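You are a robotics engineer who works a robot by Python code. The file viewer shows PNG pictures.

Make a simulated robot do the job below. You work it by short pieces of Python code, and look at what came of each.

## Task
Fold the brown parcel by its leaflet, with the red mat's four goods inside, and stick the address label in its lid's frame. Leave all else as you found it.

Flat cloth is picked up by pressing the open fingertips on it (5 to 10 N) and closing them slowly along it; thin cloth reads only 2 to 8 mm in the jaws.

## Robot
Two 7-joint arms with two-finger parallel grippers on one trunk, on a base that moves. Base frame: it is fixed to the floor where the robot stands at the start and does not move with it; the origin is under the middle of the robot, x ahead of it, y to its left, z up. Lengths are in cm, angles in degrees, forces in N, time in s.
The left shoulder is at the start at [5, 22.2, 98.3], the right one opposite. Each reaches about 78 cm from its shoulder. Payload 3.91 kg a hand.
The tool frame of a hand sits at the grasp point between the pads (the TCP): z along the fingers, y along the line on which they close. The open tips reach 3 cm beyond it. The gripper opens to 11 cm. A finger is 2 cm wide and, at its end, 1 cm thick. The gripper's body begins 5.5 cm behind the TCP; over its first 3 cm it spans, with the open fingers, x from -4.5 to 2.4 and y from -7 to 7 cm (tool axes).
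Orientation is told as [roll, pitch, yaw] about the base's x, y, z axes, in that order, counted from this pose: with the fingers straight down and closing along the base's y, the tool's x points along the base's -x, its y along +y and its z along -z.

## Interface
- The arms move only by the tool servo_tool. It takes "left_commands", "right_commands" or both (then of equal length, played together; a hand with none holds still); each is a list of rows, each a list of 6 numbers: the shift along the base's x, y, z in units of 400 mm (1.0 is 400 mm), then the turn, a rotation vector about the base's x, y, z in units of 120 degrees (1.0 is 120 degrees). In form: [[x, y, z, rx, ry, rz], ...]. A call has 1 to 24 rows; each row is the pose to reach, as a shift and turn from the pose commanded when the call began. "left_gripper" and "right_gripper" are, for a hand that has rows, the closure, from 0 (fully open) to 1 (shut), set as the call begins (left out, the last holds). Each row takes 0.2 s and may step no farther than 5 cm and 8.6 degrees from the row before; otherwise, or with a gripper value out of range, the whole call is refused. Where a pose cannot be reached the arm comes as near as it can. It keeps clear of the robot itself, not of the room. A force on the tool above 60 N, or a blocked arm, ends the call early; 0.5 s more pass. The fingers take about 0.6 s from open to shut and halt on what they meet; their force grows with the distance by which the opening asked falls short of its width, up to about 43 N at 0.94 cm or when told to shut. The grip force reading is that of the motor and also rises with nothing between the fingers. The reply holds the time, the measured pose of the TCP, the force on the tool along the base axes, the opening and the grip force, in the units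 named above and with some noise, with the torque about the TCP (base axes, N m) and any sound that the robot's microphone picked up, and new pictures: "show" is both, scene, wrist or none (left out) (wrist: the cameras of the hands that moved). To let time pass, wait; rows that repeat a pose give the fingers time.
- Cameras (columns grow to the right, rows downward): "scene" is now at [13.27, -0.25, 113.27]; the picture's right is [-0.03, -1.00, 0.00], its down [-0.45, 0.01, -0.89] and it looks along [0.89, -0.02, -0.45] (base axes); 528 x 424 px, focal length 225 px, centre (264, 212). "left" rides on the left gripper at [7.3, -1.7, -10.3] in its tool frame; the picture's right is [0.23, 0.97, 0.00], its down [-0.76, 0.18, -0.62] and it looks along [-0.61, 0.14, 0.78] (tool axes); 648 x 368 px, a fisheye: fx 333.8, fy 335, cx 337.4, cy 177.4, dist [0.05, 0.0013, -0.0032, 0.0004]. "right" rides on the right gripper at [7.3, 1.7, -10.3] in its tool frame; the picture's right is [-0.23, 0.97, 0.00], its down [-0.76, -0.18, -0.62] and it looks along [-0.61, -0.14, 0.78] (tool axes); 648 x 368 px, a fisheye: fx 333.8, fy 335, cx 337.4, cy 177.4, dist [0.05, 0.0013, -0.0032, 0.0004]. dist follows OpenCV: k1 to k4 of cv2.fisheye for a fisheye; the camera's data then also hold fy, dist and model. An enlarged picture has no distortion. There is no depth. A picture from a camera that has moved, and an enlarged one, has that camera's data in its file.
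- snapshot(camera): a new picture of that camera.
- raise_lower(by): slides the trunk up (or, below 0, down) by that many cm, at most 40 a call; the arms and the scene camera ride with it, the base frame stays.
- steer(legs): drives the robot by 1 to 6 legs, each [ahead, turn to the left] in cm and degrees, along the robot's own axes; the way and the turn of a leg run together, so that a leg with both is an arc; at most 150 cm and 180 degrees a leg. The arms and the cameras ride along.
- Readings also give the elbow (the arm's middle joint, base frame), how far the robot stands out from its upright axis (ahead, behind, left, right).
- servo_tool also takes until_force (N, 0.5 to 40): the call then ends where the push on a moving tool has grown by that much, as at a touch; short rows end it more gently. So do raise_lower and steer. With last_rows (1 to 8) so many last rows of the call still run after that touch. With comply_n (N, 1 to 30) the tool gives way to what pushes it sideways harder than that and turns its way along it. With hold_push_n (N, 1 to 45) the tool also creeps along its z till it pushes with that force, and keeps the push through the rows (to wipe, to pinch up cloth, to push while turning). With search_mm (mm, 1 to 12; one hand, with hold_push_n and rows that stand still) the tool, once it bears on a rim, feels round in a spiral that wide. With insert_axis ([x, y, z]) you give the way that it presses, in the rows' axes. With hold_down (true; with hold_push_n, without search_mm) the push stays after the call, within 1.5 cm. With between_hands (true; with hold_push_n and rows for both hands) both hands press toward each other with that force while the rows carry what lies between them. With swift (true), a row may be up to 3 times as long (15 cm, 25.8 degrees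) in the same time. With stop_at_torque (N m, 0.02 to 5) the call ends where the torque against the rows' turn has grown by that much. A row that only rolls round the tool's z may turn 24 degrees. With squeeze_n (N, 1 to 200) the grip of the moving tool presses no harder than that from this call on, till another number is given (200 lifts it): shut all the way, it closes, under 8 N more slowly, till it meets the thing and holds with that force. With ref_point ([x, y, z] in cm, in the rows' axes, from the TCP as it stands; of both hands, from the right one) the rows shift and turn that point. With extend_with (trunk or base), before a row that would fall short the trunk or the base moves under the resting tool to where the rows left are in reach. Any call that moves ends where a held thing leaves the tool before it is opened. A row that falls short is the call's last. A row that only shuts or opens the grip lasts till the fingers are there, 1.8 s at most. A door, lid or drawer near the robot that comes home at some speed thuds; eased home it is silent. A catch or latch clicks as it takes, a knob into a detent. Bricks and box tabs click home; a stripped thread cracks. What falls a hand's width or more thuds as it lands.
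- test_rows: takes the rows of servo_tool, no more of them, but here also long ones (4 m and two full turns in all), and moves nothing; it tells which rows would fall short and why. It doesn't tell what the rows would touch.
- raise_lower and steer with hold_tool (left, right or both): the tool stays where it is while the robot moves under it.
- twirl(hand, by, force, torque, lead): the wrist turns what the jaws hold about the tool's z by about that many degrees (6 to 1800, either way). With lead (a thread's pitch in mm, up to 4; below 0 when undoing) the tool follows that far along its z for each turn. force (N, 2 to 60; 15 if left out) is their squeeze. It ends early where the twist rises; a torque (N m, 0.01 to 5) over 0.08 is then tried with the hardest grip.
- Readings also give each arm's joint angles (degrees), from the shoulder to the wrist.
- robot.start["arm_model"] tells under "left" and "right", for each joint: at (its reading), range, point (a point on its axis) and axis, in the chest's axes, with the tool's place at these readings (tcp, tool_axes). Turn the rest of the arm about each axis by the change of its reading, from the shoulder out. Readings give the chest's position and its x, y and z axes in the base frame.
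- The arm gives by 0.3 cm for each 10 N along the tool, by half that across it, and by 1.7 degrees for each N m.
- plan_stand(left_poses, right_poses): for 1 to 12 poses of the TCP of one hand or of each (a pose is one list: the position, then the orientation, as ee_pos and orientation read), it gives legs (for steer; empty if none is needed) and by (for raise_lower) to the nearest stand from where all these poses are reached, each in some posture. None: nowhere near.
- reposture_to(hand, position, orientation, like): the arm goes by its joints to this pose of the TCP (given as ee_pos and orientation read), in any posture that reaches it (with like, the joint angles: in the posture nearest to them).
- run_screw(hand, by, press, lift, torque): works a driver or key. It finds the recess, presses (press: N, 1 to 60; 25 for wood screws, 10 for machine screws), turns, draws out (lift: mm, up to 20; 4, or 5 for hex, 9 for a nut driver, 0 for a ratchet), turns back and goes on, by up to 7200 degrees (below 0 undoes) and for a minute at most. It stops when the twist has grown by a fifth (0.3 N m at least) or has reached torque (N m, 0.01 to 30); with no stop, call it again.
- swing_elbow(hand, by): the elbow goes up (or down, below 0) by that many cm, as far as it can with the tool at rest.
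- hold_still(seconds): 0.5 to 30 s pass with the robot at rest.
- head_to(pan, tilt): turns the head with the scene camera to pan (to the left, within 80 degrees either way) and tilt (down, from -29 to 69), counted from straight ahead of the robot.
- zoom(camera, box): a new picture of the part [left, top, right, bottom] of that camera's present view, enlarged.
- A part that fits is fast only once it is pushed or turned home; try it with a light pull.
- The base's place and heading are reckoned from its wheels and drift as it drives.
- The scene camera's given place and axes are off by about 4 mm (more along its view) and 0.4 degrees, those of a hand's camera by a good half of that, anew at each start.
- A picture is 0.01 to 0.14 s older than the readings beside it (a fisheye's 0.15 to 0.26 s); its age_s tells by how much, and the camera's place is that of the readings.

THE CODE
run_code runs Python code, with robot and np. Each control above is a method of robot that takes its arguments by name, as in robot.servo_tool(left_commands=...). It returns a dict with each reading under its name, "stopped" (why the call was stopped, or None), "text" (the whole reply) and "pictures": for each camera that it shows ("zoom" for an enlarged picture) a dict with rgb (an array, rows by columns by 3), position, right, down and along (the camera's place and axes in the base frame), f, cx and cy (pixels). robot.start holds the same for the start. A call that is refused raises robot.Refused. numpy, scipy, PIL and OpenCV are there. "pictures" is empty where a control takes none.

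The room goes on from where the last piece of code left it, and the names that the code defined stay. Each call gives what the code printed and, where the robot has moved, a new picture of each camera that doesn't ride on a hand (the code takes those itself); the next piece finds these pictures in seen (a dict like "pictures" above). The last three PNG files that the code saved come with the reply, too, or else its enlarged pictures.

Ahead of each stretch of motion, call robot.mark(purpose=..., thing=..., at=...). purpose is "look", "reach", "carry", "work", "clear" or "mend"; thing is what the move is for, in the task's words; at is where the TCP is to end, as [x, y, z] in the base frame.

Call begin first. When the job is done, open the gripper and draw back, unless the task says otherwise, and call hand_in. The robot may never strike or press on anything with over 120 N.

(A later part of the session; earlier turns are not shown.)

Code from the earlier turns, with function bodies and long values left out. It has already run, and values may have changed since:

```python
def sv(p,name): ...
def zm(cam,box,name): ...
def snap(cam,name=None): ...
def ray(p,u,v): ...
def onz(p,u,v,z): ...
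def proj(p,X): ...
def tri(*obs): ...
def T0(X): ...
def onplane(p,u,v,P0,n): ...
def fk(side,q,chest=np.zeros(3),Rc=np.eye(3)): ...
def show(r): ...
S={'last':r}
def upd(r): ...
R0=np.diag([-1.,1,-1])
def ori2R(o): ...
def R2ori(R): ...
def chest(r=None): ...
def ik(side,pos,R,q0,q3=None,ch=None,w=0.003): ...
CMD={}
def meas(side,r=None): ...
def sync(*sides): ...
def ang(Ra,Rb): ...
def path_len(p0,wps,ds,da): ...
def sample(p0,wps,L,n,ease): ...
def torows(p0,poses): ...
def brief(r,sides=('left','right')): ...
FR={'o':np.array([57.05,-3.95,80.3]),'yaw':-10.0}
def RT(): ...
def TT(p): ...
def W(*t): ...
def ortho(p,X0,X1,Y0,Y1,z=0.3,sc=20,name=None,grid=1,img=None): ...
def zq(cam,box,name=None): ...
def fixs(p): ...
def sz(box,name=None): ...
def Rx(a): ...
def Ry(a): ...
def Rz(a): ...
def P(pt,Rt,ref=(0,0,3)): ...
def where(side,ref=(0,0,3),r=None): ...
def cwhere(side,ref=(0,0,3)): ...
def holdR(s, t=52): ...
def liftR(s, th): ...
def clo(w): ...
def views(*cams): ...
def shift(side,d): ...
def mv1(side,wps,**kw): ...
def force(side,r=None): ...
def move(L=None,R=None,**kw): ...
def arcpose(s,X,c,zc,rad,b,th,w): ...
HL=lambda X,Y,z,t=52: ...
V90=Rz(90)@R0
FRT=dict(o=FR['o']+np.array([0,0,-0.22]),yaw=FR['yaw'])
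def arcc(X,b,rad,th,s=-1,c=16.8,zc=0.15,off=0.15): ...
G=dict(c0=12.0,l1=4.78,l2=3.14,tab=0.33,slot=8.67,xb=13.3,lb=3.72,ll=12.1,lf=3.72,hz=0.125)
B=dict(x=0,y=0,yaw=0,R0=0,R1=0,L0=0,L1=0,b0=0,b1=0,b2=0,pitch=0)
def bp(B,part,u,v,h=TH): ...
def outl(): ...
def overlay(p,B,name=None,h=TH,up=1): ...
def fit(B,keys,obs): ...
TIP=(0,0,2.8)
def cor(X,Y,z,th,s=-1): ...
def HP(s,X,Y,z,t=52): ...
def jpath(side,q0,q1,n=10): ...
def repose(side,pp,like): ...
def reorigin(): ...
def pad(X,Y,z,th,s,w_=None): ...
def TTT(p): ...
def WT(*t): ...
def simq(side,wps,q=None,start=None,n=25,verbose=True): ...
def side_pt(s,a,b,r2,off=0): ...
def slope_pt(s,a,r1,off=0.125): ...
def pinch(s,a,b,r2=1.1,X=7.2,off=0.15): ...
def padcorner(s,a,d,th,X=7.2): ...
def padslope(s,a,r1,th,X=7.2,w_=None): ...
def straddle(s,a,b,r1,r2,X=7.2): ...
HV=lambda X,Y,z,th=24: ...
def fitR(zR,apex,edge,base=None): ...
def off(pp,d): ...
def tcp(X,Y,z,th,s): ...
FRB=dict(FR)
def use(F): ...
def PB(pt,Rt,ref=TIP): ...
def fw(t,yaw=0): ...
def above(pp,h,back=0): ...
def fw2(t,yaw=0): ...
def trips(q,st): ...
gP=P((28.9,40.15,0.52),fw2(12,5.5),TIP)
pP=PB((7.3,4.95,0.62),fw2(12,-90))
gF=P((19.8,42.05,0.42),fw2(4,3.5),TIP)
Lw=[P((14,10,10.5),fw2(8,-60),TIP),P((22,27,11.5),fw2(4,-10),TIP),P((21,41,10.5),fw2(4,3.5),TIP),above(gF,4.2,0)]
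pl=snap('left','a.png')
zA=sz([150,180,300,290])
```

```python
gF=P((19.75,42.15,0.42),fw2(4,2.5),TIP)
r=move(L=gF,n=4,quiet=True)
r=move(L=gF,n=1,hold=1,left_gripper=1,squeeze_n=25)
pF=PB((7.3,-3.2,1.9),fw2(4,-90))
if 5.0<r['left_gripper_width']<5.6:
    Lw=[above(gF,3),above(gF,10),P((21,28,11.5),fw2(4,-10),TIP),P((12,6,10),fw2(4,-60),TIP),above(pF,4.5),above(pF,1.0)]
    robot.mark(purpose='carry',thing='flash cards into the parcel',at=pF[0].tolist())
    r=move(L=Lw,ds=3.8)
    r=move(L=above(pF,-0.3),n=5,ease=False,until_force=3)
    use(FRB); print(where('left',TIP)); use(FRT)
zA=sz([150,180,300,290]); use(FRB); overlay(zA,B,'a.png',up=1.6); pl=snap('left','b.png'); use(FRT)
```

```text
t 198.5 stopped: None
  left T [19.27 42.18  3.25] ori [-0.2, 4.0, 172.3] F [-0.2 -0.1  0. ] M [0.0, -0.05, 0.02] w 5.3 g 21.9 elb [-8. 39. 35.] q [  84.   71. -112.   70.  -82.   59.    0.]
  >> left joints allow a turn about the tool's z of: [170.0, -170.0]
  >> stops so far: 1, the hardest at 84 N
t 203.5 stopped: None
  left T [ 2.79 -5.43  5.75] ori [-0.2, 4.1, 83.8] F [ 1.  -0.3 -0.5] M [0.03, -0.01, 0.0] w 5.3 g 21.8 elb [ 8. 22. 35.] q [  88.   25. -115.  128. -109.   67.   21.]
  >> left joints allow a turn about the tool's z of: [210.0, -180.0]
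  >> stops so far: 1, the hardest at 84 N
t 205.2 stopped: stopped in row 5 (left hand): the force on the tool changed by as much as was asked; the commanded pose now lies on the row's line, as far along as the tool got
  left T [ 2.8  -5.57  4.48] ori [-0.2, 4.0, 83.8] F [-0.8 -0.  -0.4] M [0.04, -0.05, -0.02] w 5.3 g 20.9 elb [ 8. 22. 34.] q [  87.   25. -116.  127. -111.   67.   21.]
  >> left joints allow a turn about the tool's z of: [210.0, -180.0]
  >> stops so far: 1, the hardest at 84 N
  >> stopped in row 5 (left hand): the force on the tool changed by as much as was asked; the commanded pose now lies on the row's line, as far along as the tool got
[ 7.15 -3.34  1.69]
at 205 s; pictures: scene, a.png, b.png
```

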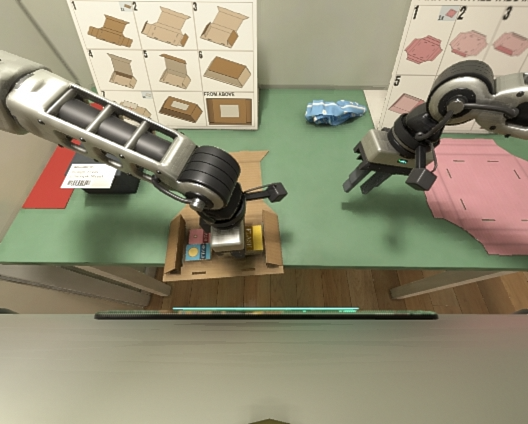

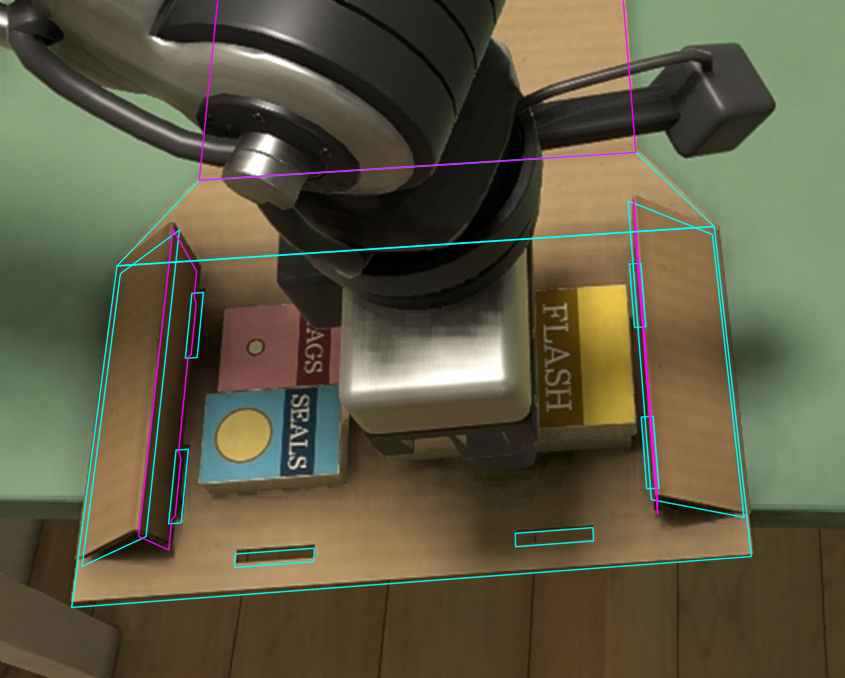

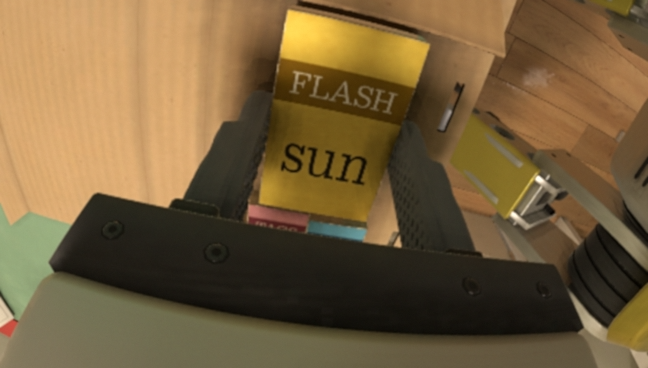

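```python
use(FRB)
def wingR(phi,tau=0,sg=-1):
    er=np.array([np.cos(np.radians(phi)),0,np.sin(np.radians(phi))]); z=np.array([0,1.,0]); x=sg*er
    return Rx(-tau)@np.stack([x,np.cross(z,x),z],1)
def wingpt(b0,b1,b2,Y=-9.6,v_=2.7):
    return bp(dict(B,b0=b0,b1=b1,b2=b2,x=0,y=0,yaw=0),'b2',Y,v_,0.125)
def wing(b0,b1,b2,tau=0,Y=-9.6,sg=-1): return P(wingpt(b0,b1,b2,Y),wingR(b0+b1+b2,tau,sg),TIP)
for sg in (-1,1):
    print('camera side',sg)
    st=CMD['right']; q=None
    pre=P((31.5,-13.5,4.5),wingR(8,18,sg),TIP)
    mid=P((22,-22,8),Rx(40)@Rz(0 if sg<0 else -90)@R0,TIP)
    for name,wps in (('pre',[mid,pre]),('lift',[wing(16,0,0,12,sg=sg),wing(28,0,0,sg=sg)]),('4',[wing(a_,0,0,sg=sg) for a_ in (45,60,75,90)]),('5',[wing(90,0,a_,sg=sg) for a_ in (40,80,120,165)]),('5b',[wing(90,0,a_,sg=sg) for a_ in (120,85)]),('6',[wing(90,a_,85,sg=sg) for a_ in (25,50,73)])):
        print(name,end=' '); q=simq('right',wps,q=q,start=st,n=14); st=wps[-1]
```

```text
camera side -1
pre right q [  34.   15.  -21.   69.  -90.   81. -172.] elbow(T) [ -2. -40.  13.] outermost [ -4. -58.  32.] min z 13.2 handle 85.5 err 3.32 7.1
lift right q [  25.   10.  -15.   89.  -90.   77. -172.] elbow(T) [ -5. -37.  10.] outermost [ -2. -40.  13.] min z 10.3 handle 83.3 err 7.37 17.6
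4 right q [  90.   50. -127.  115. -148.  -41. -147.] elbow(T) [  1. -55.  35.] outermost [  1. -55.  35.] min z 10.4 handle 84.3 err 8.05 22.1
5 right q [ 157.  -23. -119.  144. -164.   66. -172.] elbow(T) [ -8. -20.  60.] outermost [ -2. -57.  31.] min z 31.0 handle 73.3 err 20.87 48.4
5b right q [ 114.   49. -125.  127. -164.  -21. -172.] elbow(T) [ -0. -54.  44.] outermost [ -0. -54.  44.] min z 43.8 handle 72.9 err 20.09 48.1
6 right q [ 152.  -23. -113.  144. -164.   57. -172.] elbow(T) [ -6. -20.  59.] outermost [ -1. -54.  46.] min z 45.9 handle 71.8 err 24.28 46.5
camera side 1
pre right q [ 59.  26. -81.  50. -29.  64. -24.] elbow(T) [  4. -44.  22.] outermost [ -3. -58.  32.] min z 22.4 handle 90.3 err 0.0 0.0
lift right q [ 51.  24. -70.  54. -22.  67. -48.] elbow(T) [  3. -43.  19.] outermost [  4. -44.  22.] min z 19.0 handle 88.4 err 0.0 0.0
4 right q [ 32.  51. -55. 115. -36.  42. -90.] elbow(T) [ -8. -55.  20.] outermost [ -8. -55.  20.] min z 19.1 handle 90.3 err 0.0 0.0
5 right q [  69.   52. -111.  109. -164.  -40. -126.] elbow(T) [ -1. -55.  28.] outermost [ -2. -56.  29.] min z 6.4 handle 78.2 err 5.87 12.5
5b right q [  87.   51. -130.  117. -145.  -40.  -61.] elbow(T) [  0. -55.  34.] outermost [ -1. -55.  30.] min z 28.7 handle 100.7 err 0.0 0.0
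6 right q [  49.   54. -114.  112. -164.  -38. -142.] elbow(T) [ -6. -56.  23.] outermost [ -4. -57.  27.] min z 23.2 handle 101.1 err 0.0 0.0
at 205 s; pictures: none, as the robot has not moved
```

```python
pre=P((31.5,-13.5,4.5),wingR(8,18),TIP)
for zz in (28,22,16):
    o=ik('right',pre[0],pre[1],[59,26,-81,50,-29,64,156],zz+80.3,w=0.0005); q=o[0]; print(zz,q.round(),round(o[1],2),TT(o[3]).round()); st=pre
    for name,wps in (('lift',[wing(16,0,0,12),wing(28,0,0)]),('4',[wing(a_,0,0) for a_ in (45,60,75,90)]),('5',[wing(90,0,a_) for a_ in (40,80,120,165)]),('5b',[wing(90,0,a_) for a_ in (120,85)]),('6',[wing(90,a_,85) for a_ in (25,50,73)])):
        print(name,end=' '); q=simq('right',wps,q=q,start=st,n=20); st=wps[-1]
```

```text
28 [  75.   24. -120.   50.   11.   62.  140.] 0.0 [  9. -41.  28.]
lift right q [  67.   24. -107.   54.   15.   66.  115.] elbow(T) [  6. -44.  25.] outermost [  6. -44.  25.] min z 24.8 handle 88.3 err 0.0 0.0
4 right q [ 63.  56. -93. 115.  -0.  36.  60.] elbow(T) [ -4. -57.  28.] outermost [ -4. -57.  28.] min z 25.3 handle 90.7 err 0.0 0.0
5 right q [ 24.  48. -54. 109. -37.  45. -83.] elbow(T) [-10. -54.  17.] outermost [ -6. -57.  26.] min z 17.4 handle 99.0 err 0.0 0.0
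5b right q [ 40.  57. -73. 117. -20.  36. -14.] elbow(T) [ -8. -57.  23.] outermost [ -8. -57.  23.] min z 17.7 handle 99.2 err 0.0 0.0
6 right q [  3.  52. -57. 112. -36.  43. -99.] elbow(T) [-17. -55.  17.] outermost [-12. -58.  21.] min z 16.7 handle 100.5 err 0.0 0.0
22 [ 58.  26. -79.  50. -31.  65. 157.] 0.0 [  6. -42.  22.]
lift right q [ 50.  24. -67.  54. -25.  68. 133.] elbow(T) [  2. -43.  19.] outermost [  4. -44.  22.] min z 18.7 handle 88.3 err 0.0 0.0
4 right q [ 30.  50. -53. 115. -38.  43.  92.] elbow(T) [ -8. -55.  19.] outermost [ -8. -55.  19.] min z 18.7 handle 89.8 err 0.0 0.0
5 right q [  6.  30. -25. 109. -64.  64. -65.] elbow(T) [-15. -47.  10.] outermost [ -9. -55.  19.] min z 10.4 handle 92.9 err 0.0 0.0
5b right q [ 11.  43. -36. 117. -54.  50.  13.] elbow(T) [-14. -52.  15.] outermost [-14. -52.  15.] min z 10.6 handle 93.2 err 0.0 0.0
6 right q [-18.  34. -25. 112. -64.  62. -79.] elbow(T) [-26. -49.  12.] outermost [-17. -53.  14.] min z 11.8 handle 94.4 err 0.0 0.0
16 [ 43.  17. -34.  50. -73.  79. 169.] 0.0 [  3. -38.  16.]
lift right q [ 36.  12. -27.  54. -65.  81. 146.] elbow(T) [ -1. -38.  14.] outermost [  1. -40.  16.] min z 13.6 handle 83.8 err 0.0 0.0
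4 right q [  7.  23. -16. 115. -72.  71. 114.] elbow(T) [-14. -44.   9.] outermost [-14. -44.   9.] min z 9.1 handle 84.3 err 0.0 0.0
5 right q [ -0.  11.  -7. 109. -81.  84. -58.] elbow(T) [-18. -38.   7.] outermost [-15. -44.   9.] min z 6.9 handle 84.5 err 0.0 0.0
5b right q [ -2.  17. -10. 117. -78.  78.  27.] elbow(T) [-18. -41.   8.] outermost [-18. -41.   8.] min z 6.9 handle 84.6 err 0.0 0.0
6 right q [-25.  12.  -6. 112. -81.  84. -72.] elbow(T) [-30. -39.   9.] outermost [-19. -41.   8.] min z 7.5 handle 85.2 err 0.0 0.0
at 205 s; pictures: none, as the robot has not moved
```

```python
def jpath(side,q0,q1,n=10):
    c,Rc=chest()
    for t in np.linspace(0,1,n+1):
        q=np.array(q0)*(1-t)+np.array(q1)*t; p,Rm,pts=fk(side,q,c,Rc)
        body=[TT(p+Rm@np.array(x)) for x in [(a_,b_,-5.5) for a_ in (-4.5,2.4) for b_ in (-5.7,5.7)]]
        cam=TT(p+Rm@np.array((7.3,1.7 if side=='right' else -1.7,-10.3)))
        print(round(t,1),'tip',TT(p+Rm@np.array(TIP)).round(1),'body z',min(b_[2] for b_ in body).round(1),'cam',cam.round(),'wrist',TT(pts[5]).round(),'elbow',TT(pts[3]).round())
pre0=P((31.3,-15,5.5),wingR(8,20),TIP)
o=ik('right',pre0[0],pre0[1],[75,24,-120,50,11,62,140],28+80.3,w=0.0005); qpre=o[0]; print(qpre.round())
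jpath('right',S['last']['right_joint angles'],qpre)
SS=Rx(-8)@V90
Lw=[above(pF,3.5),P((2,3,5.5),SS,TIP),P((-0.1,5,2.0),SS,TIP),P((-0.1,5,0.8),SS,TIP)]
simq('left',Lw); move(L=Lw+[P((-0.1,5,-0.5),SS,TIP)],test=True)
print(TT(onz(fixs(seen['scene']),305,127,FR['o'][2])),TT(onz(fixs(seen['scene']),364,124,FR['o'][2])))
```

```text
[  74.   28. -112.   54.   -1.   60.  146.]
0.0 tip [ 15.  -27.8   6.9] body z 13.4 cam [  8. -30.  20.] wrist [ 15. -33.  28.] elbow [ -4. -55.  32.]
0.1 tip [ 14.6 -26.3   5.8] body z 11.0 cam [ 11. -26.  20.] wrist [ 17. -34.  26.] elbow [ -2. -54.  32.]
0.2 tip [ 14.6 -24.7   5.1] body z 10.0 cam [ 16. -24.  20.] wrist [ 19. -34.  24.] elbow [ -1. -53.  31.]
0.3 tip [ 15.  -23.    4.7] body z 7.3 cam [ 22. -24.  18.] wrist [ 21. -34.  22.] elbow [  1. -52.  31.]
0.4 tip [ 16.  -21.3   4.5] body z 6.1 cam [ 27. -25.  14.] wrist [ 23. -34.  21.] elbow [  2. -51.  30.]
0.5 tip [ 17.4 -19.8   4.5] body z 5.3 cam [ 29. -28.  10.] wrist [ 25. -34.  19.] elbow [  3. -50.  30.]
0.6 tip [ 19.4 -18.3   4.5] body z 4.9 cam [ 28. -30.   7.] wrist [ 26. -35.  17.] elbow [  4. -49.  30.]
0.7 tip [ 21.8 -17.1   4.6] body z 6.1 cam [ 26. -32.   5.] wrist [ 28. -35.  16.] elbow [  5. -48.  29.]
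0.8 tip [ 24.7 -16.1   4.8] body z 4.7 cam [ 24. -31.   5.] wrist [ 29. -35.  15.] elbow [  6. -46.  29.]
0.9 tip [ 27.9 -15.4   5.1] body z 2.9 cam [ 23. -29.   7.] wrist [ 30. -35.  14.] elbow [  7. -45.  28.]
1.0 tip [ 31.3 -15.    5.5] body z 2.7 cam [ 24. -27.  11.] wrist [ 31. -35.  13.] elbow [  8. -43.  28.]
left q [  27.   49.  -71.  144. -137.   93.   -3.] elbow(T) [-9. 33. 18.] outermost [-9. 33. 18.] min z 18.0 handle 12.6 err 1.58 1.5
left hand would fall short: row 4, 5, 6, 7 (row 4: joint 4 at its end (1 is at the shoulder); short by 0.9 cm and 0.0 degrees; the last pose is in reach with the trunk moved by 5.0 cm; with extend_with the robot looks for a place from which the rows are in reach)
[ 41.37 -23.1    0.  ] [ 41.34 -40.5    0.  ]
at 205 s; pictures: scene
```

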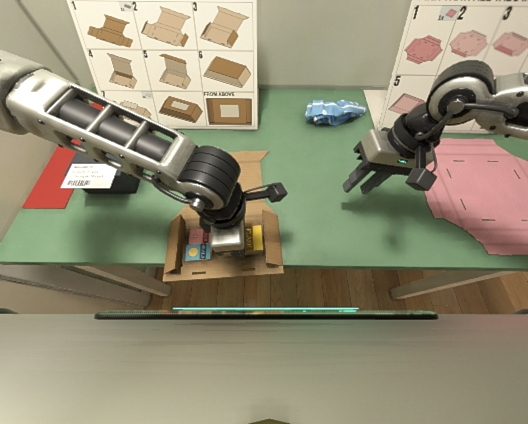

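```python
SS=V90
Lw=[above(pF,3.5),P((3,-1.5,5.3),SS,TIP),P((-0.15,-0.5,3.0),SS,TIP),P((-0.15,-0.5,0.9),SS,TIP)]
simq('left',Lw); move(L=Lw+[P((-0.15,-0.5,-0.5),SS,TIP)],test=True)
pre0=P((31.3,-15.5,8.5),wingR(8,24),TIP)
o=ik('right',pre0[0],pre0[1],[75,24,-120,50,11,62,140],30+80.3,w=0.0005); qpre=o[0]; print(qpre.round())
jpath('right',S['last']['right_joint angles'],qpre,5)
```

```text
left q [  83.   20. -121.  138. -120.   73.   37.] elbow(T) [ 9. 20. 32.] outermost [ 8. 23. 36.] min z 31.9 handle 30.4 err 0.0 0.0
every row is in reach
[  78.   33. -107.   62.  -11.   57.  155.]
0.0 tip [ 15.  -27.8   6.9] body z 13.4 cam [  8. -30.  20.] wrist [ 15. -33.  28.] elbow [ -4. -55.  32.]
0.2 tip [ 15.3 -24.8   5.8] body z 11.2 cam [ 17. -24.  21.] wrist [ 19. -34.  25.] elbow [ -1. -54.  32.]
0.4 tip [ 17.  -21.7   5.8] body z 7.9 cam [ 27. -26.  17.] wrist [ 23. -34.  23.] elbow [  1. -52.  31.]
0.6 tip [ 20.4 -18.8   6.4] body z 7.4 cam [ 29. -31.  10.] wrist [ 26. -35.  20.] elbow [  4. -50.  31.]
0.8 tip [ 25.3 -16.7   7.3] body z 8.0 cam [ 24. -32.   9.] wrist [ 29. -35.  19.] elbow [  6. -48.  30.]
1.0 tip [ 31.3 -15.5   8.5] body z 6.4 cam [ 24. -27.  14.] wrist [ 31. -35.  17.] elbow [  7. -45.  30.]
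at 205 s; pictures: scene
```

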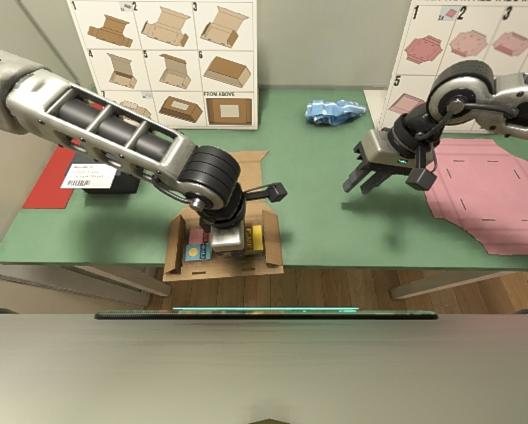

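```python
pF=CMD['left']
robot.mark(purpose='clear',thing='flash cards',at=above(pF,3.3)[0].tolist())
r=move(L=pF,n=1,left_gripper=clo(6.8),squeeze_n=200,quiet=True)
r=move(L=above(pF,2.6),n=2,ease=False,quiet=True)
robot.mark(purpose='reach',thing="front edge of the parcel's floor, to tip the lid off the table",at=Lw[-1][0].tolist())
r=move(L=Lw[1:],n=6,left_gripper=1)
robot.mark(purpose='reach',thing="right corner of the lid's front flap",at=pre0[0].tolist())
r=repose('right',pre0,qpre)
zA=sz([150,125,345,290]); overlay(zA,B,'a.png',up=1.7); pr=snap('right'); overlay(pr,B,'b.png',up=1.5); pl=snap('left'); overlay(pl,B,'c.png',up=1.5);
```

```text
t 208.1 stopped: None
  left T [-0.45 -0.48  3.86] ori [-0.2, 0.1, 83.8] F [-0.4 -0.3  0. ] M [-0.03, -0.01, -0.01] w 0.0 g 33.1 elb [15. 22. 32.] q [  83.   21. -121.  138. -121.   74.   38.]
  >> left joints allow a turn about the tool's z of: [70.0, -170.0]
  >> stops so far: 1, the hardest at 84 N
t 214.0 stopped: None
  right T [ 31.28 -17.98   9.7 ] ori [65.7, -7.1, -2.9] F [-1.2 -0.4 -0.2] M [0.04, -0.02, 0.02] w 3.22 g 0.2 elb [  7. -45.  30.] q [  78.   33. -107.   62.  -12.   57.  156.]
  >> stops so far: 1, the hardest at 84 N
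at 214 s; pictures: scene, a.png, b.png, c.png
```

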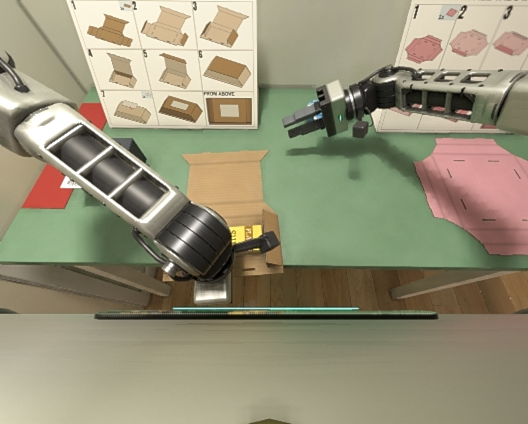

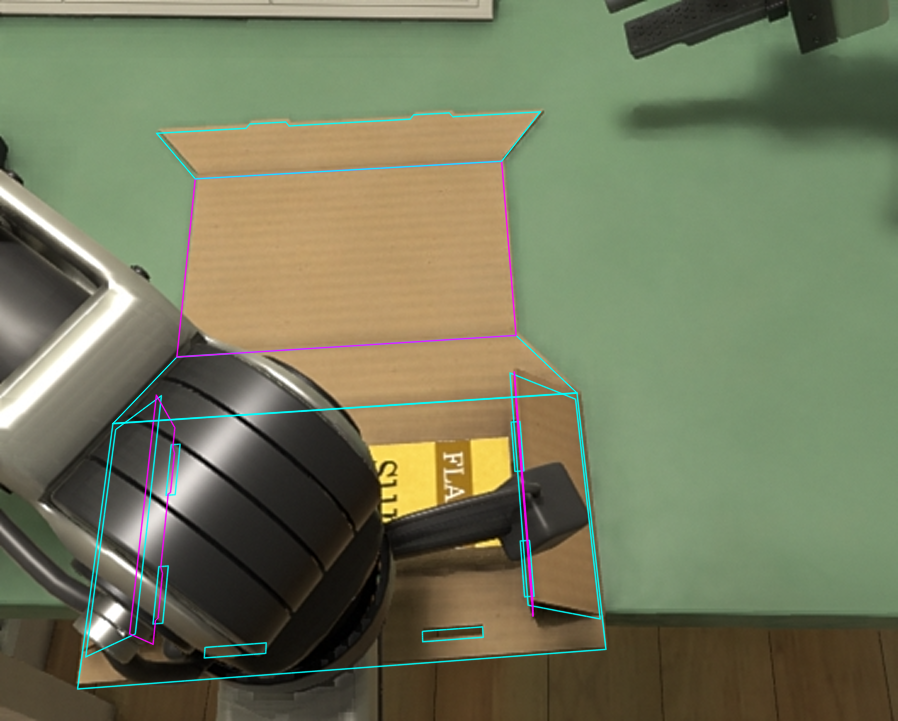

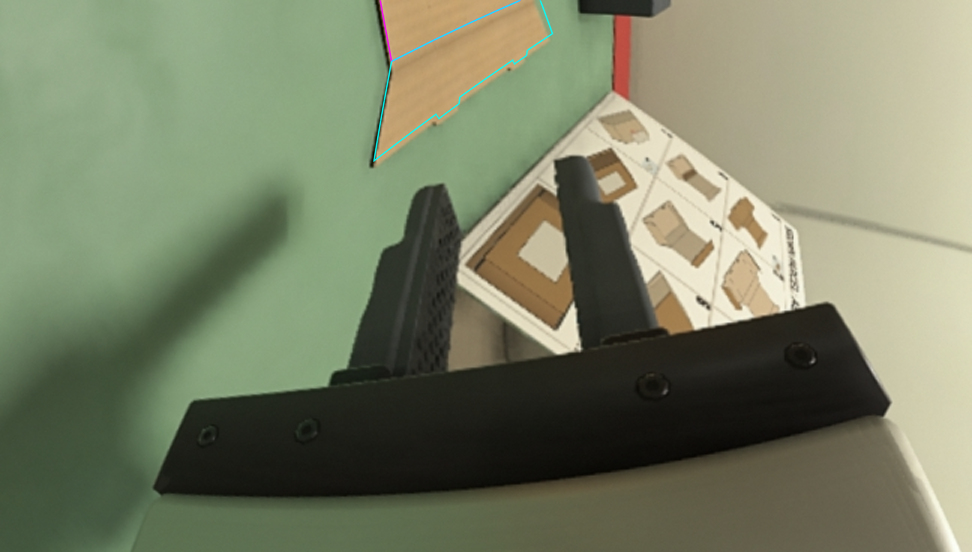

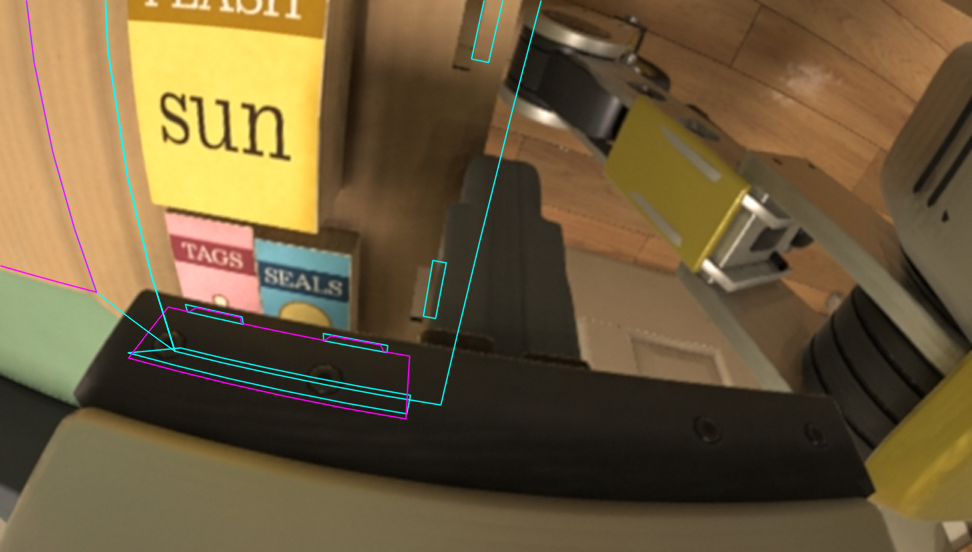

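```python
robot.mark(purpose='work',thing='tip the lid off the table',at=P((0.3,-0.5,-0.3),SS,TIP)[0].tolist())
r=move(L=[P((0.6,-0.5,0.5),SS,TIP),P((0.6,-0.5,-0.45),SS,TIP)],n=7,ease=False,hold=2)
print(where('left',TIP))
zA=sz([150,110,345,290]); overlay(zA,B,'a.png',up=1.7); pr=snap('right'); overlay(pr,B,'b.png',up=1.5); pl=snap('left'); overlay(pl,B,'c.png',up=1.5);
```

```text
t 215.9 stopped: None
  left T [ 0.42 -0.38  2.61] ori [-0.3, 0.1, 83.8] F [0.5 0.4 6.2] M [-0.04, -0.05, -0.03] w 0.0 g 33.0 elb [15. 23. 31.] q [  82.   21. -122.  136. -121.   72.   36.]
  >> left joints allow a turn about the tool's z of: [90.0, -170.0]
  >> stops so far: 1, the hardest at 84 N
[ 0.44 -0.38 -0.19]
at 216 s; pictures: scene, a.png, b.png, c.png
```

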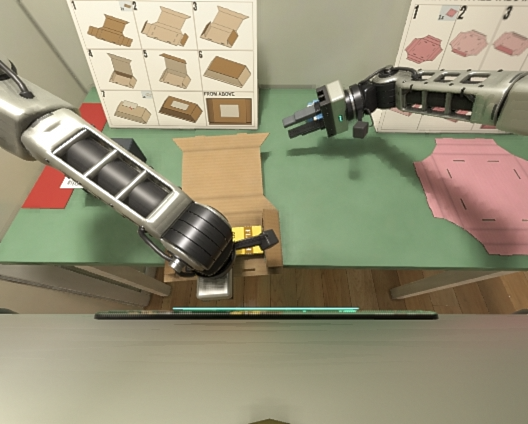

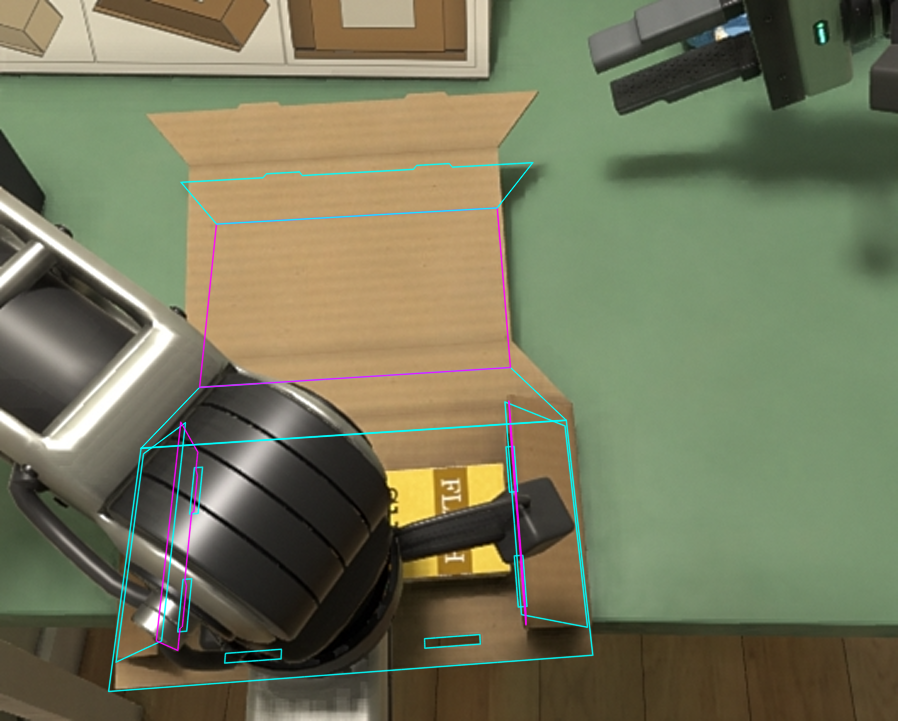

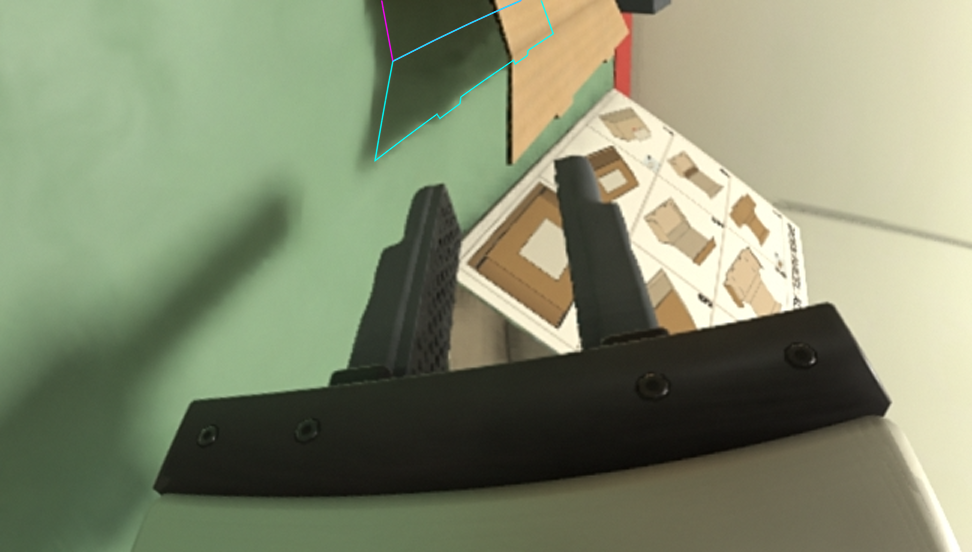

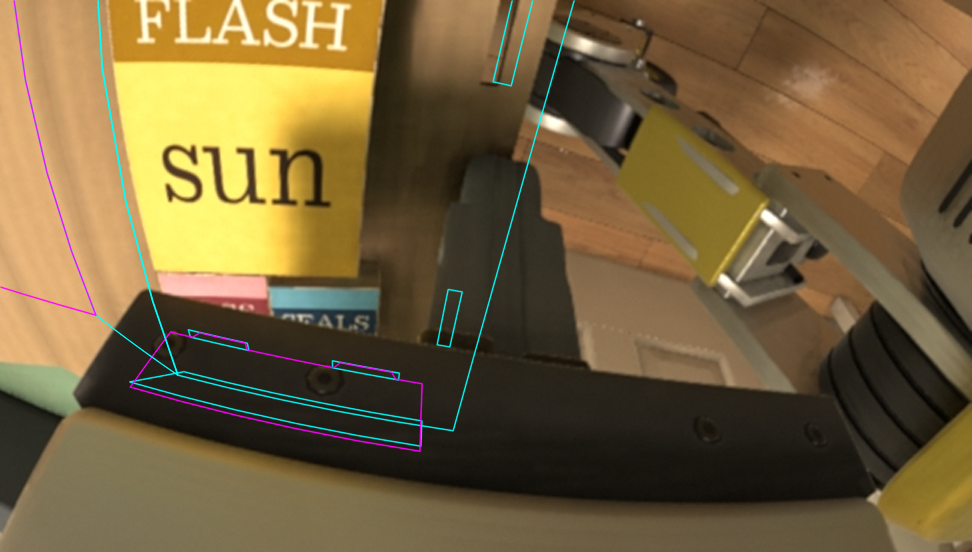

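```python
X,e=tri((zA,538/1.7,92/1.7),(pr,513/1.5,163/1.5)); print(TT(X),e)
X2,e=tri((zA,499/1.7,146/1.7),(pr,513/1.5,57/1.5)); print(TT(X2),e)
X3,e=tri((zA,147/1.7,115/1.7),(pr,628/1.5,33/1.5)); print(TT(X3),e)
print(wingpt(20,0,0),wingpt(28,0,0))
```

```text
[ 32.1  -11.9    7.05] [0.05, 0.05]
[28.81 -9.31  6.19] [0.08, 0.08]
[32.52 11.64  6.4 ] [0.01, 0.01]
[30.7  -9.6   6.46] [29.65 -9.6   8.82]
at 216 s; pictures: none, as the robot has not moved
```

```python
def wingo(b0,b1,b2,dn,Y=-9.75,tau=0,dr=0):
    phi=np.radians(b0+b1+b2); n=np.array([-np.sin(phi),0,np.cos(phi)]); er=np.array([np.cos(phi),0,np.sin(phi)])
    return P(wingpt(b0,b1,b2,Y)+dn*n+dr*er,wingR(b0+b1+b2,tau),TIP)
Rw=[P((30.6,-13.2,7.7),wingR(17,6),TIP),P((30.5,-9.8,7.65),wingR(18,2),TIP)]
simq('right',Rw)
robot.mark(purpose='reach',thing="right wing of the lid's front flap",at=Rw[-1][0].tolist())
r=move(R=Rw,n=6,hold=1)
pr=snap('right','a.png')
Lw=[P((0.6,-0.5,0.6),SS,TIP),P((0.8,-0.3,3.5),SS,TIP),P((4,2.5,6.5),holdR(-1,25),TIP),HP(-1,8.7,4.3,4.5,45),HP(-1,8.7,4.3,3.3,45)]
simq('left',Lw); move(L=Lw,test=True)
```

```text
right q [ 61.  23. -93.  49.  -1.  67. 132.] elbow(T) [  5. -43.  22.] outermost [  6. -48.  29.] min z 22.3 handle 89.0 err 0.0 0.0
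t 217.6 stopped: None
  right T [ 30.57 -12.6    7.82] ori [87.9, -17.9, -5.6] F [ 0.  -1.2  0.6] M [-0.05, 0.0, -0.01] w 3.22 g 0.1 elb [  7. -41.  22.] q [ 61.  23. -93.  49.  -2.  67. 132.]
  >> right joints allow a turn about the tool's z of: [50.0, -320.0]
  >> stops so far: 1, the hardest at 84 N
left q [ 27.  73. -63. 130. -91.  39. -49.] elbow(T) [-14.  40.  27.] outermost [-13.  40.  28.] min z 24.8 handle 7.4 err 1.14 1.2
left hand would fall short: row 4, 5, 6, 7 (row 4: joint 4 at its end (1 is at the shoulder); short by 1.4 cm and 6.0 degrees; another posture of the arm reaches the last pose; with extend_with the robot looks for a place from which the rows are in reach)
at 218 s; pictures: scene, a.png
```

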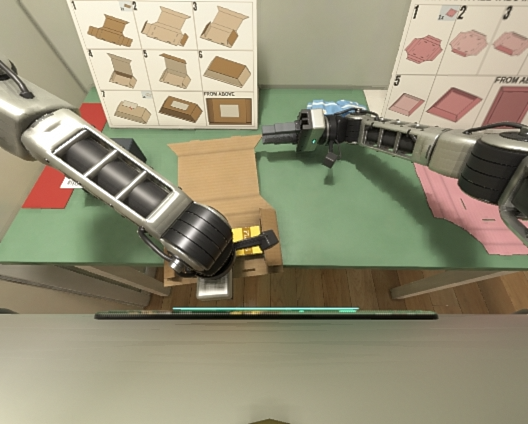

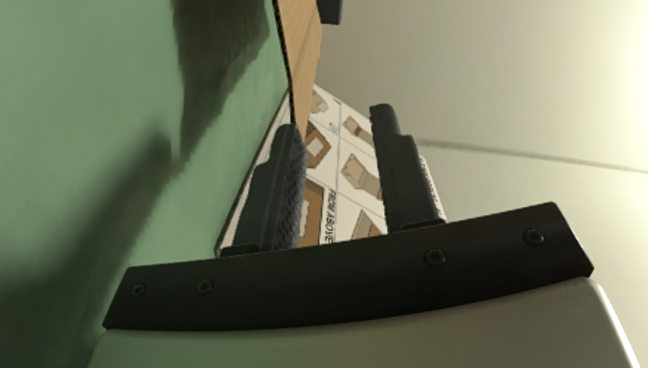

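```python
q0=np.array(S['last']['left_joint angles'])
sl=slope_pt(1,135.5,2.5,0.125); print(sl)
def cand(t,hd,yaw): return Rz(hd)@Rx(-t)@Rz(yaw)@R0
for t,hd,yaw in [(52,0,90),(52,-20,90),(45,0,0),(35,0,0),(35,0,180),(30,0,-90+360),(20,0,270)]:
  for zz in (None,42):
    Rr=cand(t,hd,yaw); q=q0 if zz is None else ik('left',CMD['left'][0],CMD['left'][1],q0,zz+80.3,w=0.0005)[0]
    Rm=cand(t*0.3,hd*0.3,90+(yaw-90)*0.45)
    wps=[P((1.5,-0.3,3.5),SS,TIP),P((8,3,6.5),Rm,TIP),P((8.8,sl[0]+0.5,5.5),Rr,TIP),P((8.8,sl[0],sl[1]),Rr,TIP)]
    print(t,hd,yaw,zz,end=' '); simq('left',wps,q=q,n=16)
```

```text
[10.3   1.97]
52 0 90 None left q [  77.   82. -123.  120.  -42.   29. -101.] elbow(T) [-14.  41.  34.] outermost [-16.  41.  35.] min z 32.4 handle 12.0 err 0.0 0.0
52 0 90 42 left q [  92.   80. -140.  120.  -35.   27. -106.] elbow(T) [-12.  41.  35.] outermost [-16.  41.  35.] min z 34.8 handle 13.0 err 0.0 0.0
52 -20 90 None left q [  75.   73. -115.  110.  -44.   48. -106.] elbow(T) [-9. 39. 33.] outermost [-11.  40.  34.] min z 32.5 handle 11.4 err 0.0 0.0
52 -20 90 42 left q [  89.   70. -133.  110.  -36.   45. -112.] elbow(T) [-8. 39. 34.] outermost [-10.  40.  36.] min z 34.5 handle 13.4 err 0.0 0.0
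45 0 0 None left q [  92.   80. -136.  124.  -59.   27. -171.] elbow(T) [-13.  41.  35.] outermost [-15.  41.  35.] min z 33.0 handle 13.1 err 0.0 0.0
45 0 0 42 left q [  96.   80. -141.  124.  -58.   26. -172.] elbow(T) [-12.  41.  35.] outermost [-15.  41.  36.] min z 35.2 handle 13.5 err 0.0 0.0
35 0 0 None left q [  98.   77. -138.  129.  -86.   30. -140.] elbow(T) [-11.  40.  36.] outermost [-13.  41.  36.] min z 33.0 handle 14.0 err 0.0 0.0
35 0 0 42 left q [ 105.   75. -147.  129.  -84.   27. -140.] elbow(T) [-10.  40.  37.] outermost [-13.  41.  37.] min z 36.7 handle 14.9 err 0.0 0.0
35 0 180 None left q [  78.   80. -117.  129.  -89.   35.   40.] elbow(T) [-13.  41.  34.] outermost [-14.  41.  34.] min z 33.0 handle 12.1 err 0.0 0.0
35 0 180 42 left q [ 105.   75. -147.  129.  -84.   27.   40.] elbow(T) [-10.  40.  37.] outermost [-13.  41.  37.] min z 36.7 handle 14.9 err 0.0 0.0
30 0 270 None left q [  72.   79. -108.  131.  -98.   41.  141.] elbow(T) [-12.  40.  33.] outermost [-13.  41.  34.] min z 33.1 handle 11.6 err 0.0 0.0
30 0 270 42 left q [ 107.   72. -147.  131.  -95.   30.  143.] elbow(T) [-9. 39. 37.] outermost [-11.  40.  38.] min z 37.4 handle 15.9 err 0.0 0.0
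20 0 270 None left q [  73.   73. -106.  135. -109.   53.  156.] elbow(T) [-9. 39. 33.] outermost [-10.  40.  34.] min z 32.6 handle 11.5 err 0.0 0.0
20 0 270 42 left q [ 108.   64. -145.  135. -108.   38.  163.] elbow(T) [-5. 38. 39.] outermost [-7. 39. 40.] min z 38.7 handle 18.0 err 0.0 0.0
at 218 s; pictures: none, as the robot has not moved
```

```python
RH=cand(48,-12,90)
Lw=[P((0.6,-0.5,0.6),SS,TIP),P((1.5,-0.3,3.8),SS,TIP),P((8,3,7),cand(15,-4,90),TIP),P((8.2,sl[0]+0.6,6.0),RH,TIP),P((8.2,sl[0]+0.9,4.6),RH,TIP)]
simq('left',Lw); move(L=Lw,test=True)
robot.mark(purpose='reach',thing='outer slope of the left wall, to hold the parcel',at=P((8.2,sl[0],sl[1]),RH,TIP)[0].tolist())
r=move(L=Lw[0],n=3,quiet=True)
r=move(L=Lw[1:],hold=2); print(TTT(r['left_elbow']),where('left',TIP),force('right'))
zA=sz([150,110,345,290]); b=dict(B,b0=18); overlay(zA,b,'a.png',up=1.7); pr=snap('right'); overlay(pr,b,'b.png',up=1.5); pl=snap('left'); overlay(pl,b,'c.png',up=1.5);
```

```text
left q [  83.   82. -119.  121.  -52.   44.  -93.] elbow(T) [-14.  41.  34.] outermost [-14.  41.  35.] min z 31.8 handle 12.6 err 0.0 0.0
every row is in reach
t 221.3 stopped: None
  left T [ 8.47 13.24  6.5 ] ori [-0.3, 48.0, 71.7] F [-0.2  0.3  0.1] M [-0.01, 0.01, 0.0] w 0.0 g 33.7 elb [-6. 44. 34.] q [  83.   82. -120.  121.  -52.   44.  -93.]
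  >> left joints allow a turn about the tool's z of: [80.0, -270.0]
  >> stops so far: 1, the hardest at 84 N
[-13.58  40.86  34.49] [ 8.05 11.2   4.63] [-0.32  0.17  0.2 ]
at 221 s; pictures: scene, a.png, b.png, c.png
```

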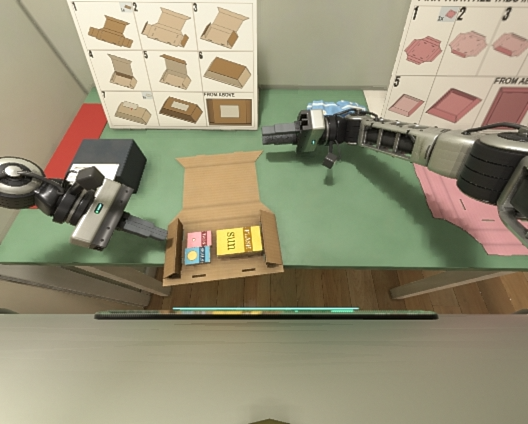

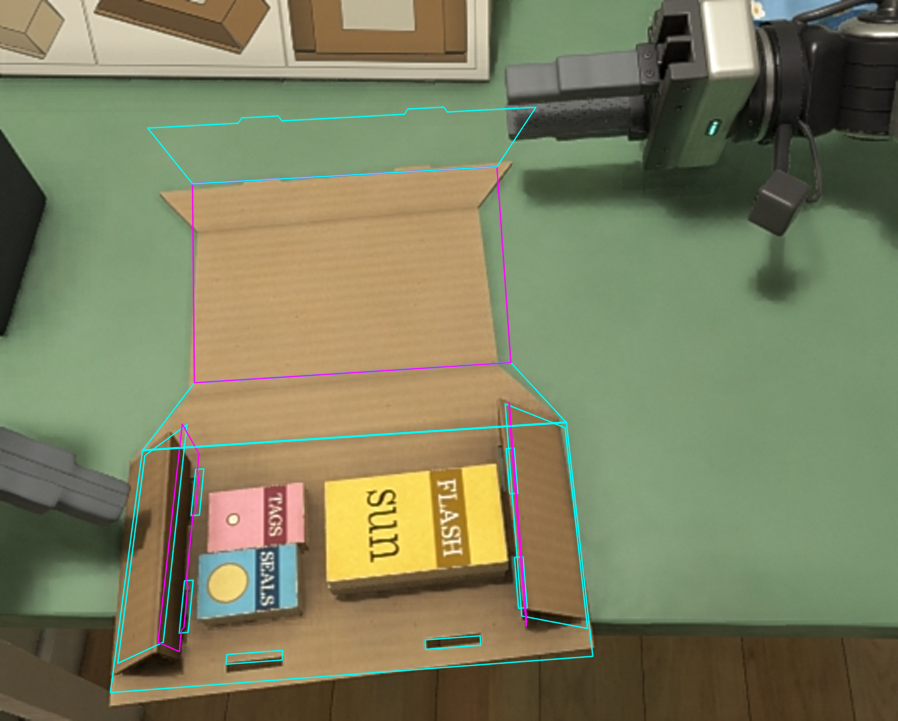

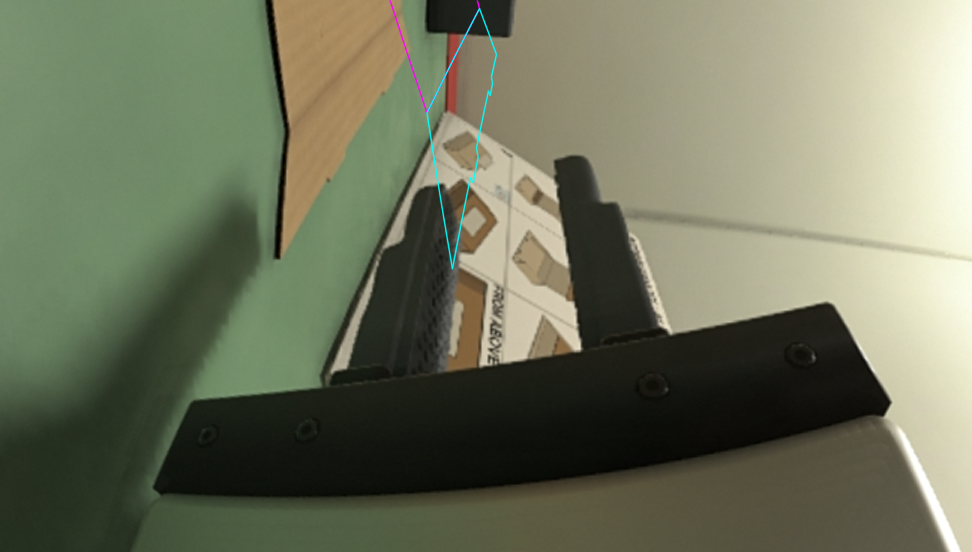

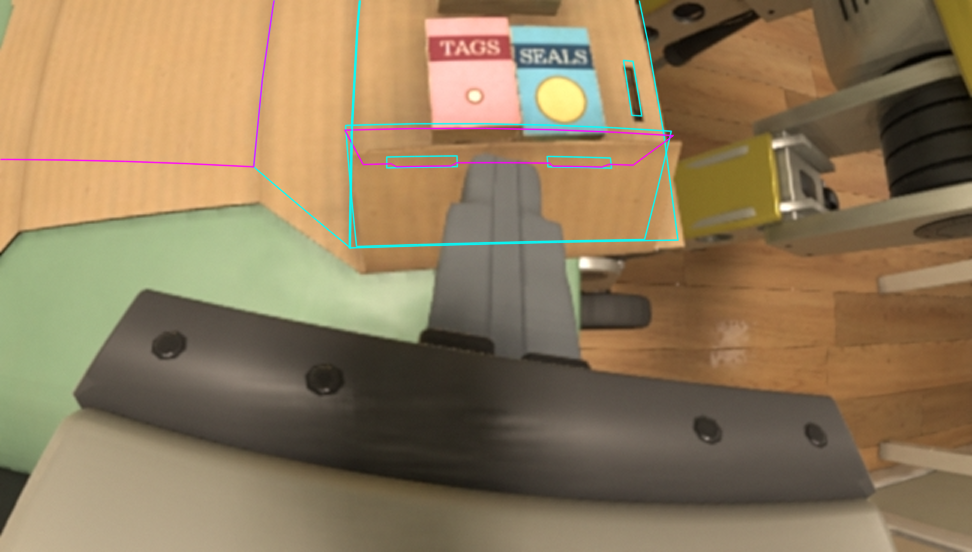

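```python
k=1.7
fit(B,['x','y','yaw'],[(zA,('base',12,0),(109/k,706/k)),(zA,('base',-12,0),(592/k,649/k)),(zA,('b2',11.7,G['lf']),(160/k,194/k)),(zA,('b2',-11.7,G['lf']),(513/k,162/k))])
bb=dict(B); fit(bb,['x','y'],[(pr,('b2',-11.7,G['lf']),(280/1.5,258/1.5)),(pr,('b2',-9.07,0),(288/1.5,130/1.5))])
bb=dict(B); fit(bb,['x','y'],[(pl,('base',12,0),(684/1.5,247/1.5)),(pl,('base',12,G['xb']),(362/1.5,272/1.5))])
reorigin(); FRB=dict(FR)
print('table edge',TT(WT(-1.5,18,0)),TT(WT(-2.0,-20,0)),where('right',TIP),cwhere('right',TIP),where('left',TIP),cwhere('left',TIP))
RS=cand(45,0,90)
Lw=[P((3,12.6,4.2),RS,TIP),P((-0.25,11.0,2.2),RS,TIP),P((-0.25,10.7,1.3),RS,TIP)]
simq('left',Lw); move(L=Lw+[P((-0.25,10.7,0),RS,TIP)],test=True)
```

```text
{'x': -0.18, 'y': -0.1, 'yaw': 2.44} res 0.06
{'x': -0.04, 'y': -0.18} res 0.14
{'x': 0.11, 'y': 0.3} res 0.1
table edge [ 5.5  20.55  0.  ] [  0.82 -17.16   0.  ] [ 30.32 -10.97   7.73] [ 30.24 -11.     7.65] [ 8.7  10.94  4.63] [ 8.85 10.94  4.6 ]
left q [  72.   94. -131.  137.  -81.   20.  -74.] elbow(T) [-20.  41.  35.] outermost [-19.  41.  35.] min z 34.6 handle 12.8 err 0.0 0.0
every row is in reach
at 221 s; pictures: scene
```

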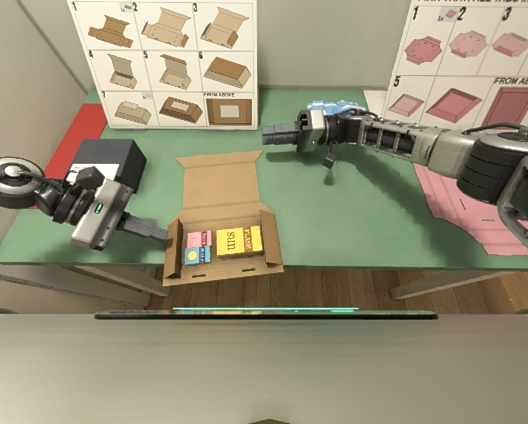

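```python
Lw=[P((3.2,12.9,4.2),RS,TIP),P((0.05,11.4,2.2),RS,TIP),P((0.05,11.1,1.2),RS,TIP)]
robot.mark(purpose='mend',thing='tip the lid off the table again',at=P((0.05,11.0,-0.25),RS,TIP)[0].tolist())
r=move(L=Lw,R=P((30.7,-13.6,7.0),wingR(15,3),TIP),n=6,quiet=True)
r=move(L=P((0.1,11.0,-0.25),RS,TIP),n=6,ease=False,hold=2)
print(where('left',TIP),TTT(r['left_elbow']))
zA=sz([150,110,345,295],'a.png'); pr=snap('right','b.png'); pl=snap('left','c.png')
```

```text
t 224.7 stopped: None
  left T [-0.09 12.98  1.92] ori [0.4, 45.4, 86.5] F [-1.6  1.6  1.9] M [-0.01, 0.04, -0.03] w 0.0 g 32.6 elb [-9. 46. 35.] q [  70.   91. -130.  134.  -74.   17.  -81.]
  >> left joints allow a turn about the tool's z of: [90.0, -250.0]
  >> stops so far: 1, the hardest at 84 N
[-0.1  10.99 -0.05] [-18.93  41.34  34.86]
at 225 s; pictures: scene, a.png, b.png, c.png
```

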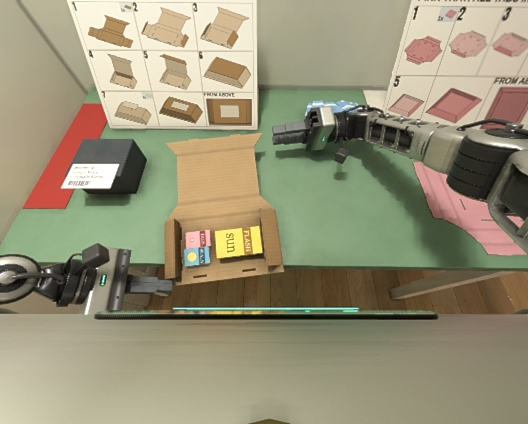

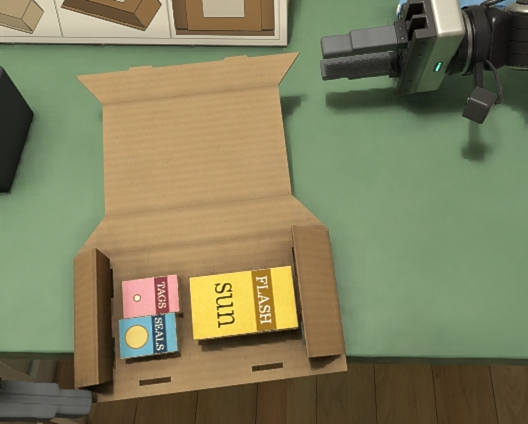

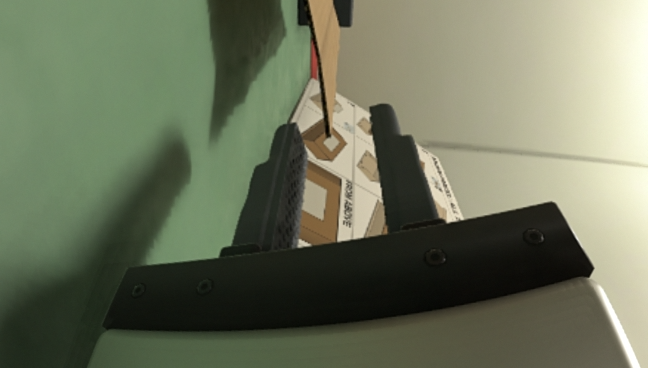

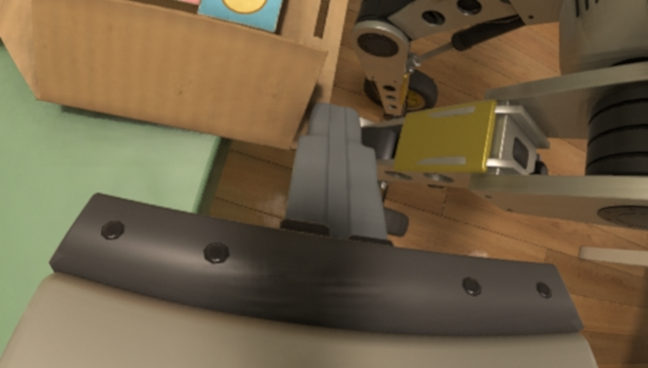

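```python
zW=sz([235,118,290,165],'a.png'); zr=zq('right',[270,0,420,170],'b.png')
A,e=tri((zA,298,53),(pr,329,138)); print(TT(A),e)
C,e=tri((zA,279.5,84),(pr,319,48)); print(TT(C),e)
print(TT(onz(zA,78,76,FR['o'][2]+6.3)))
```

```text
[ 32.57 -11.43   6.46] [0.1, 0.1]
[28.63 -9.05  5.82] [0.36, 0.36]
[32.22 11.74  6.3 ]
at 225 s; pictures: a.png, b.png
```

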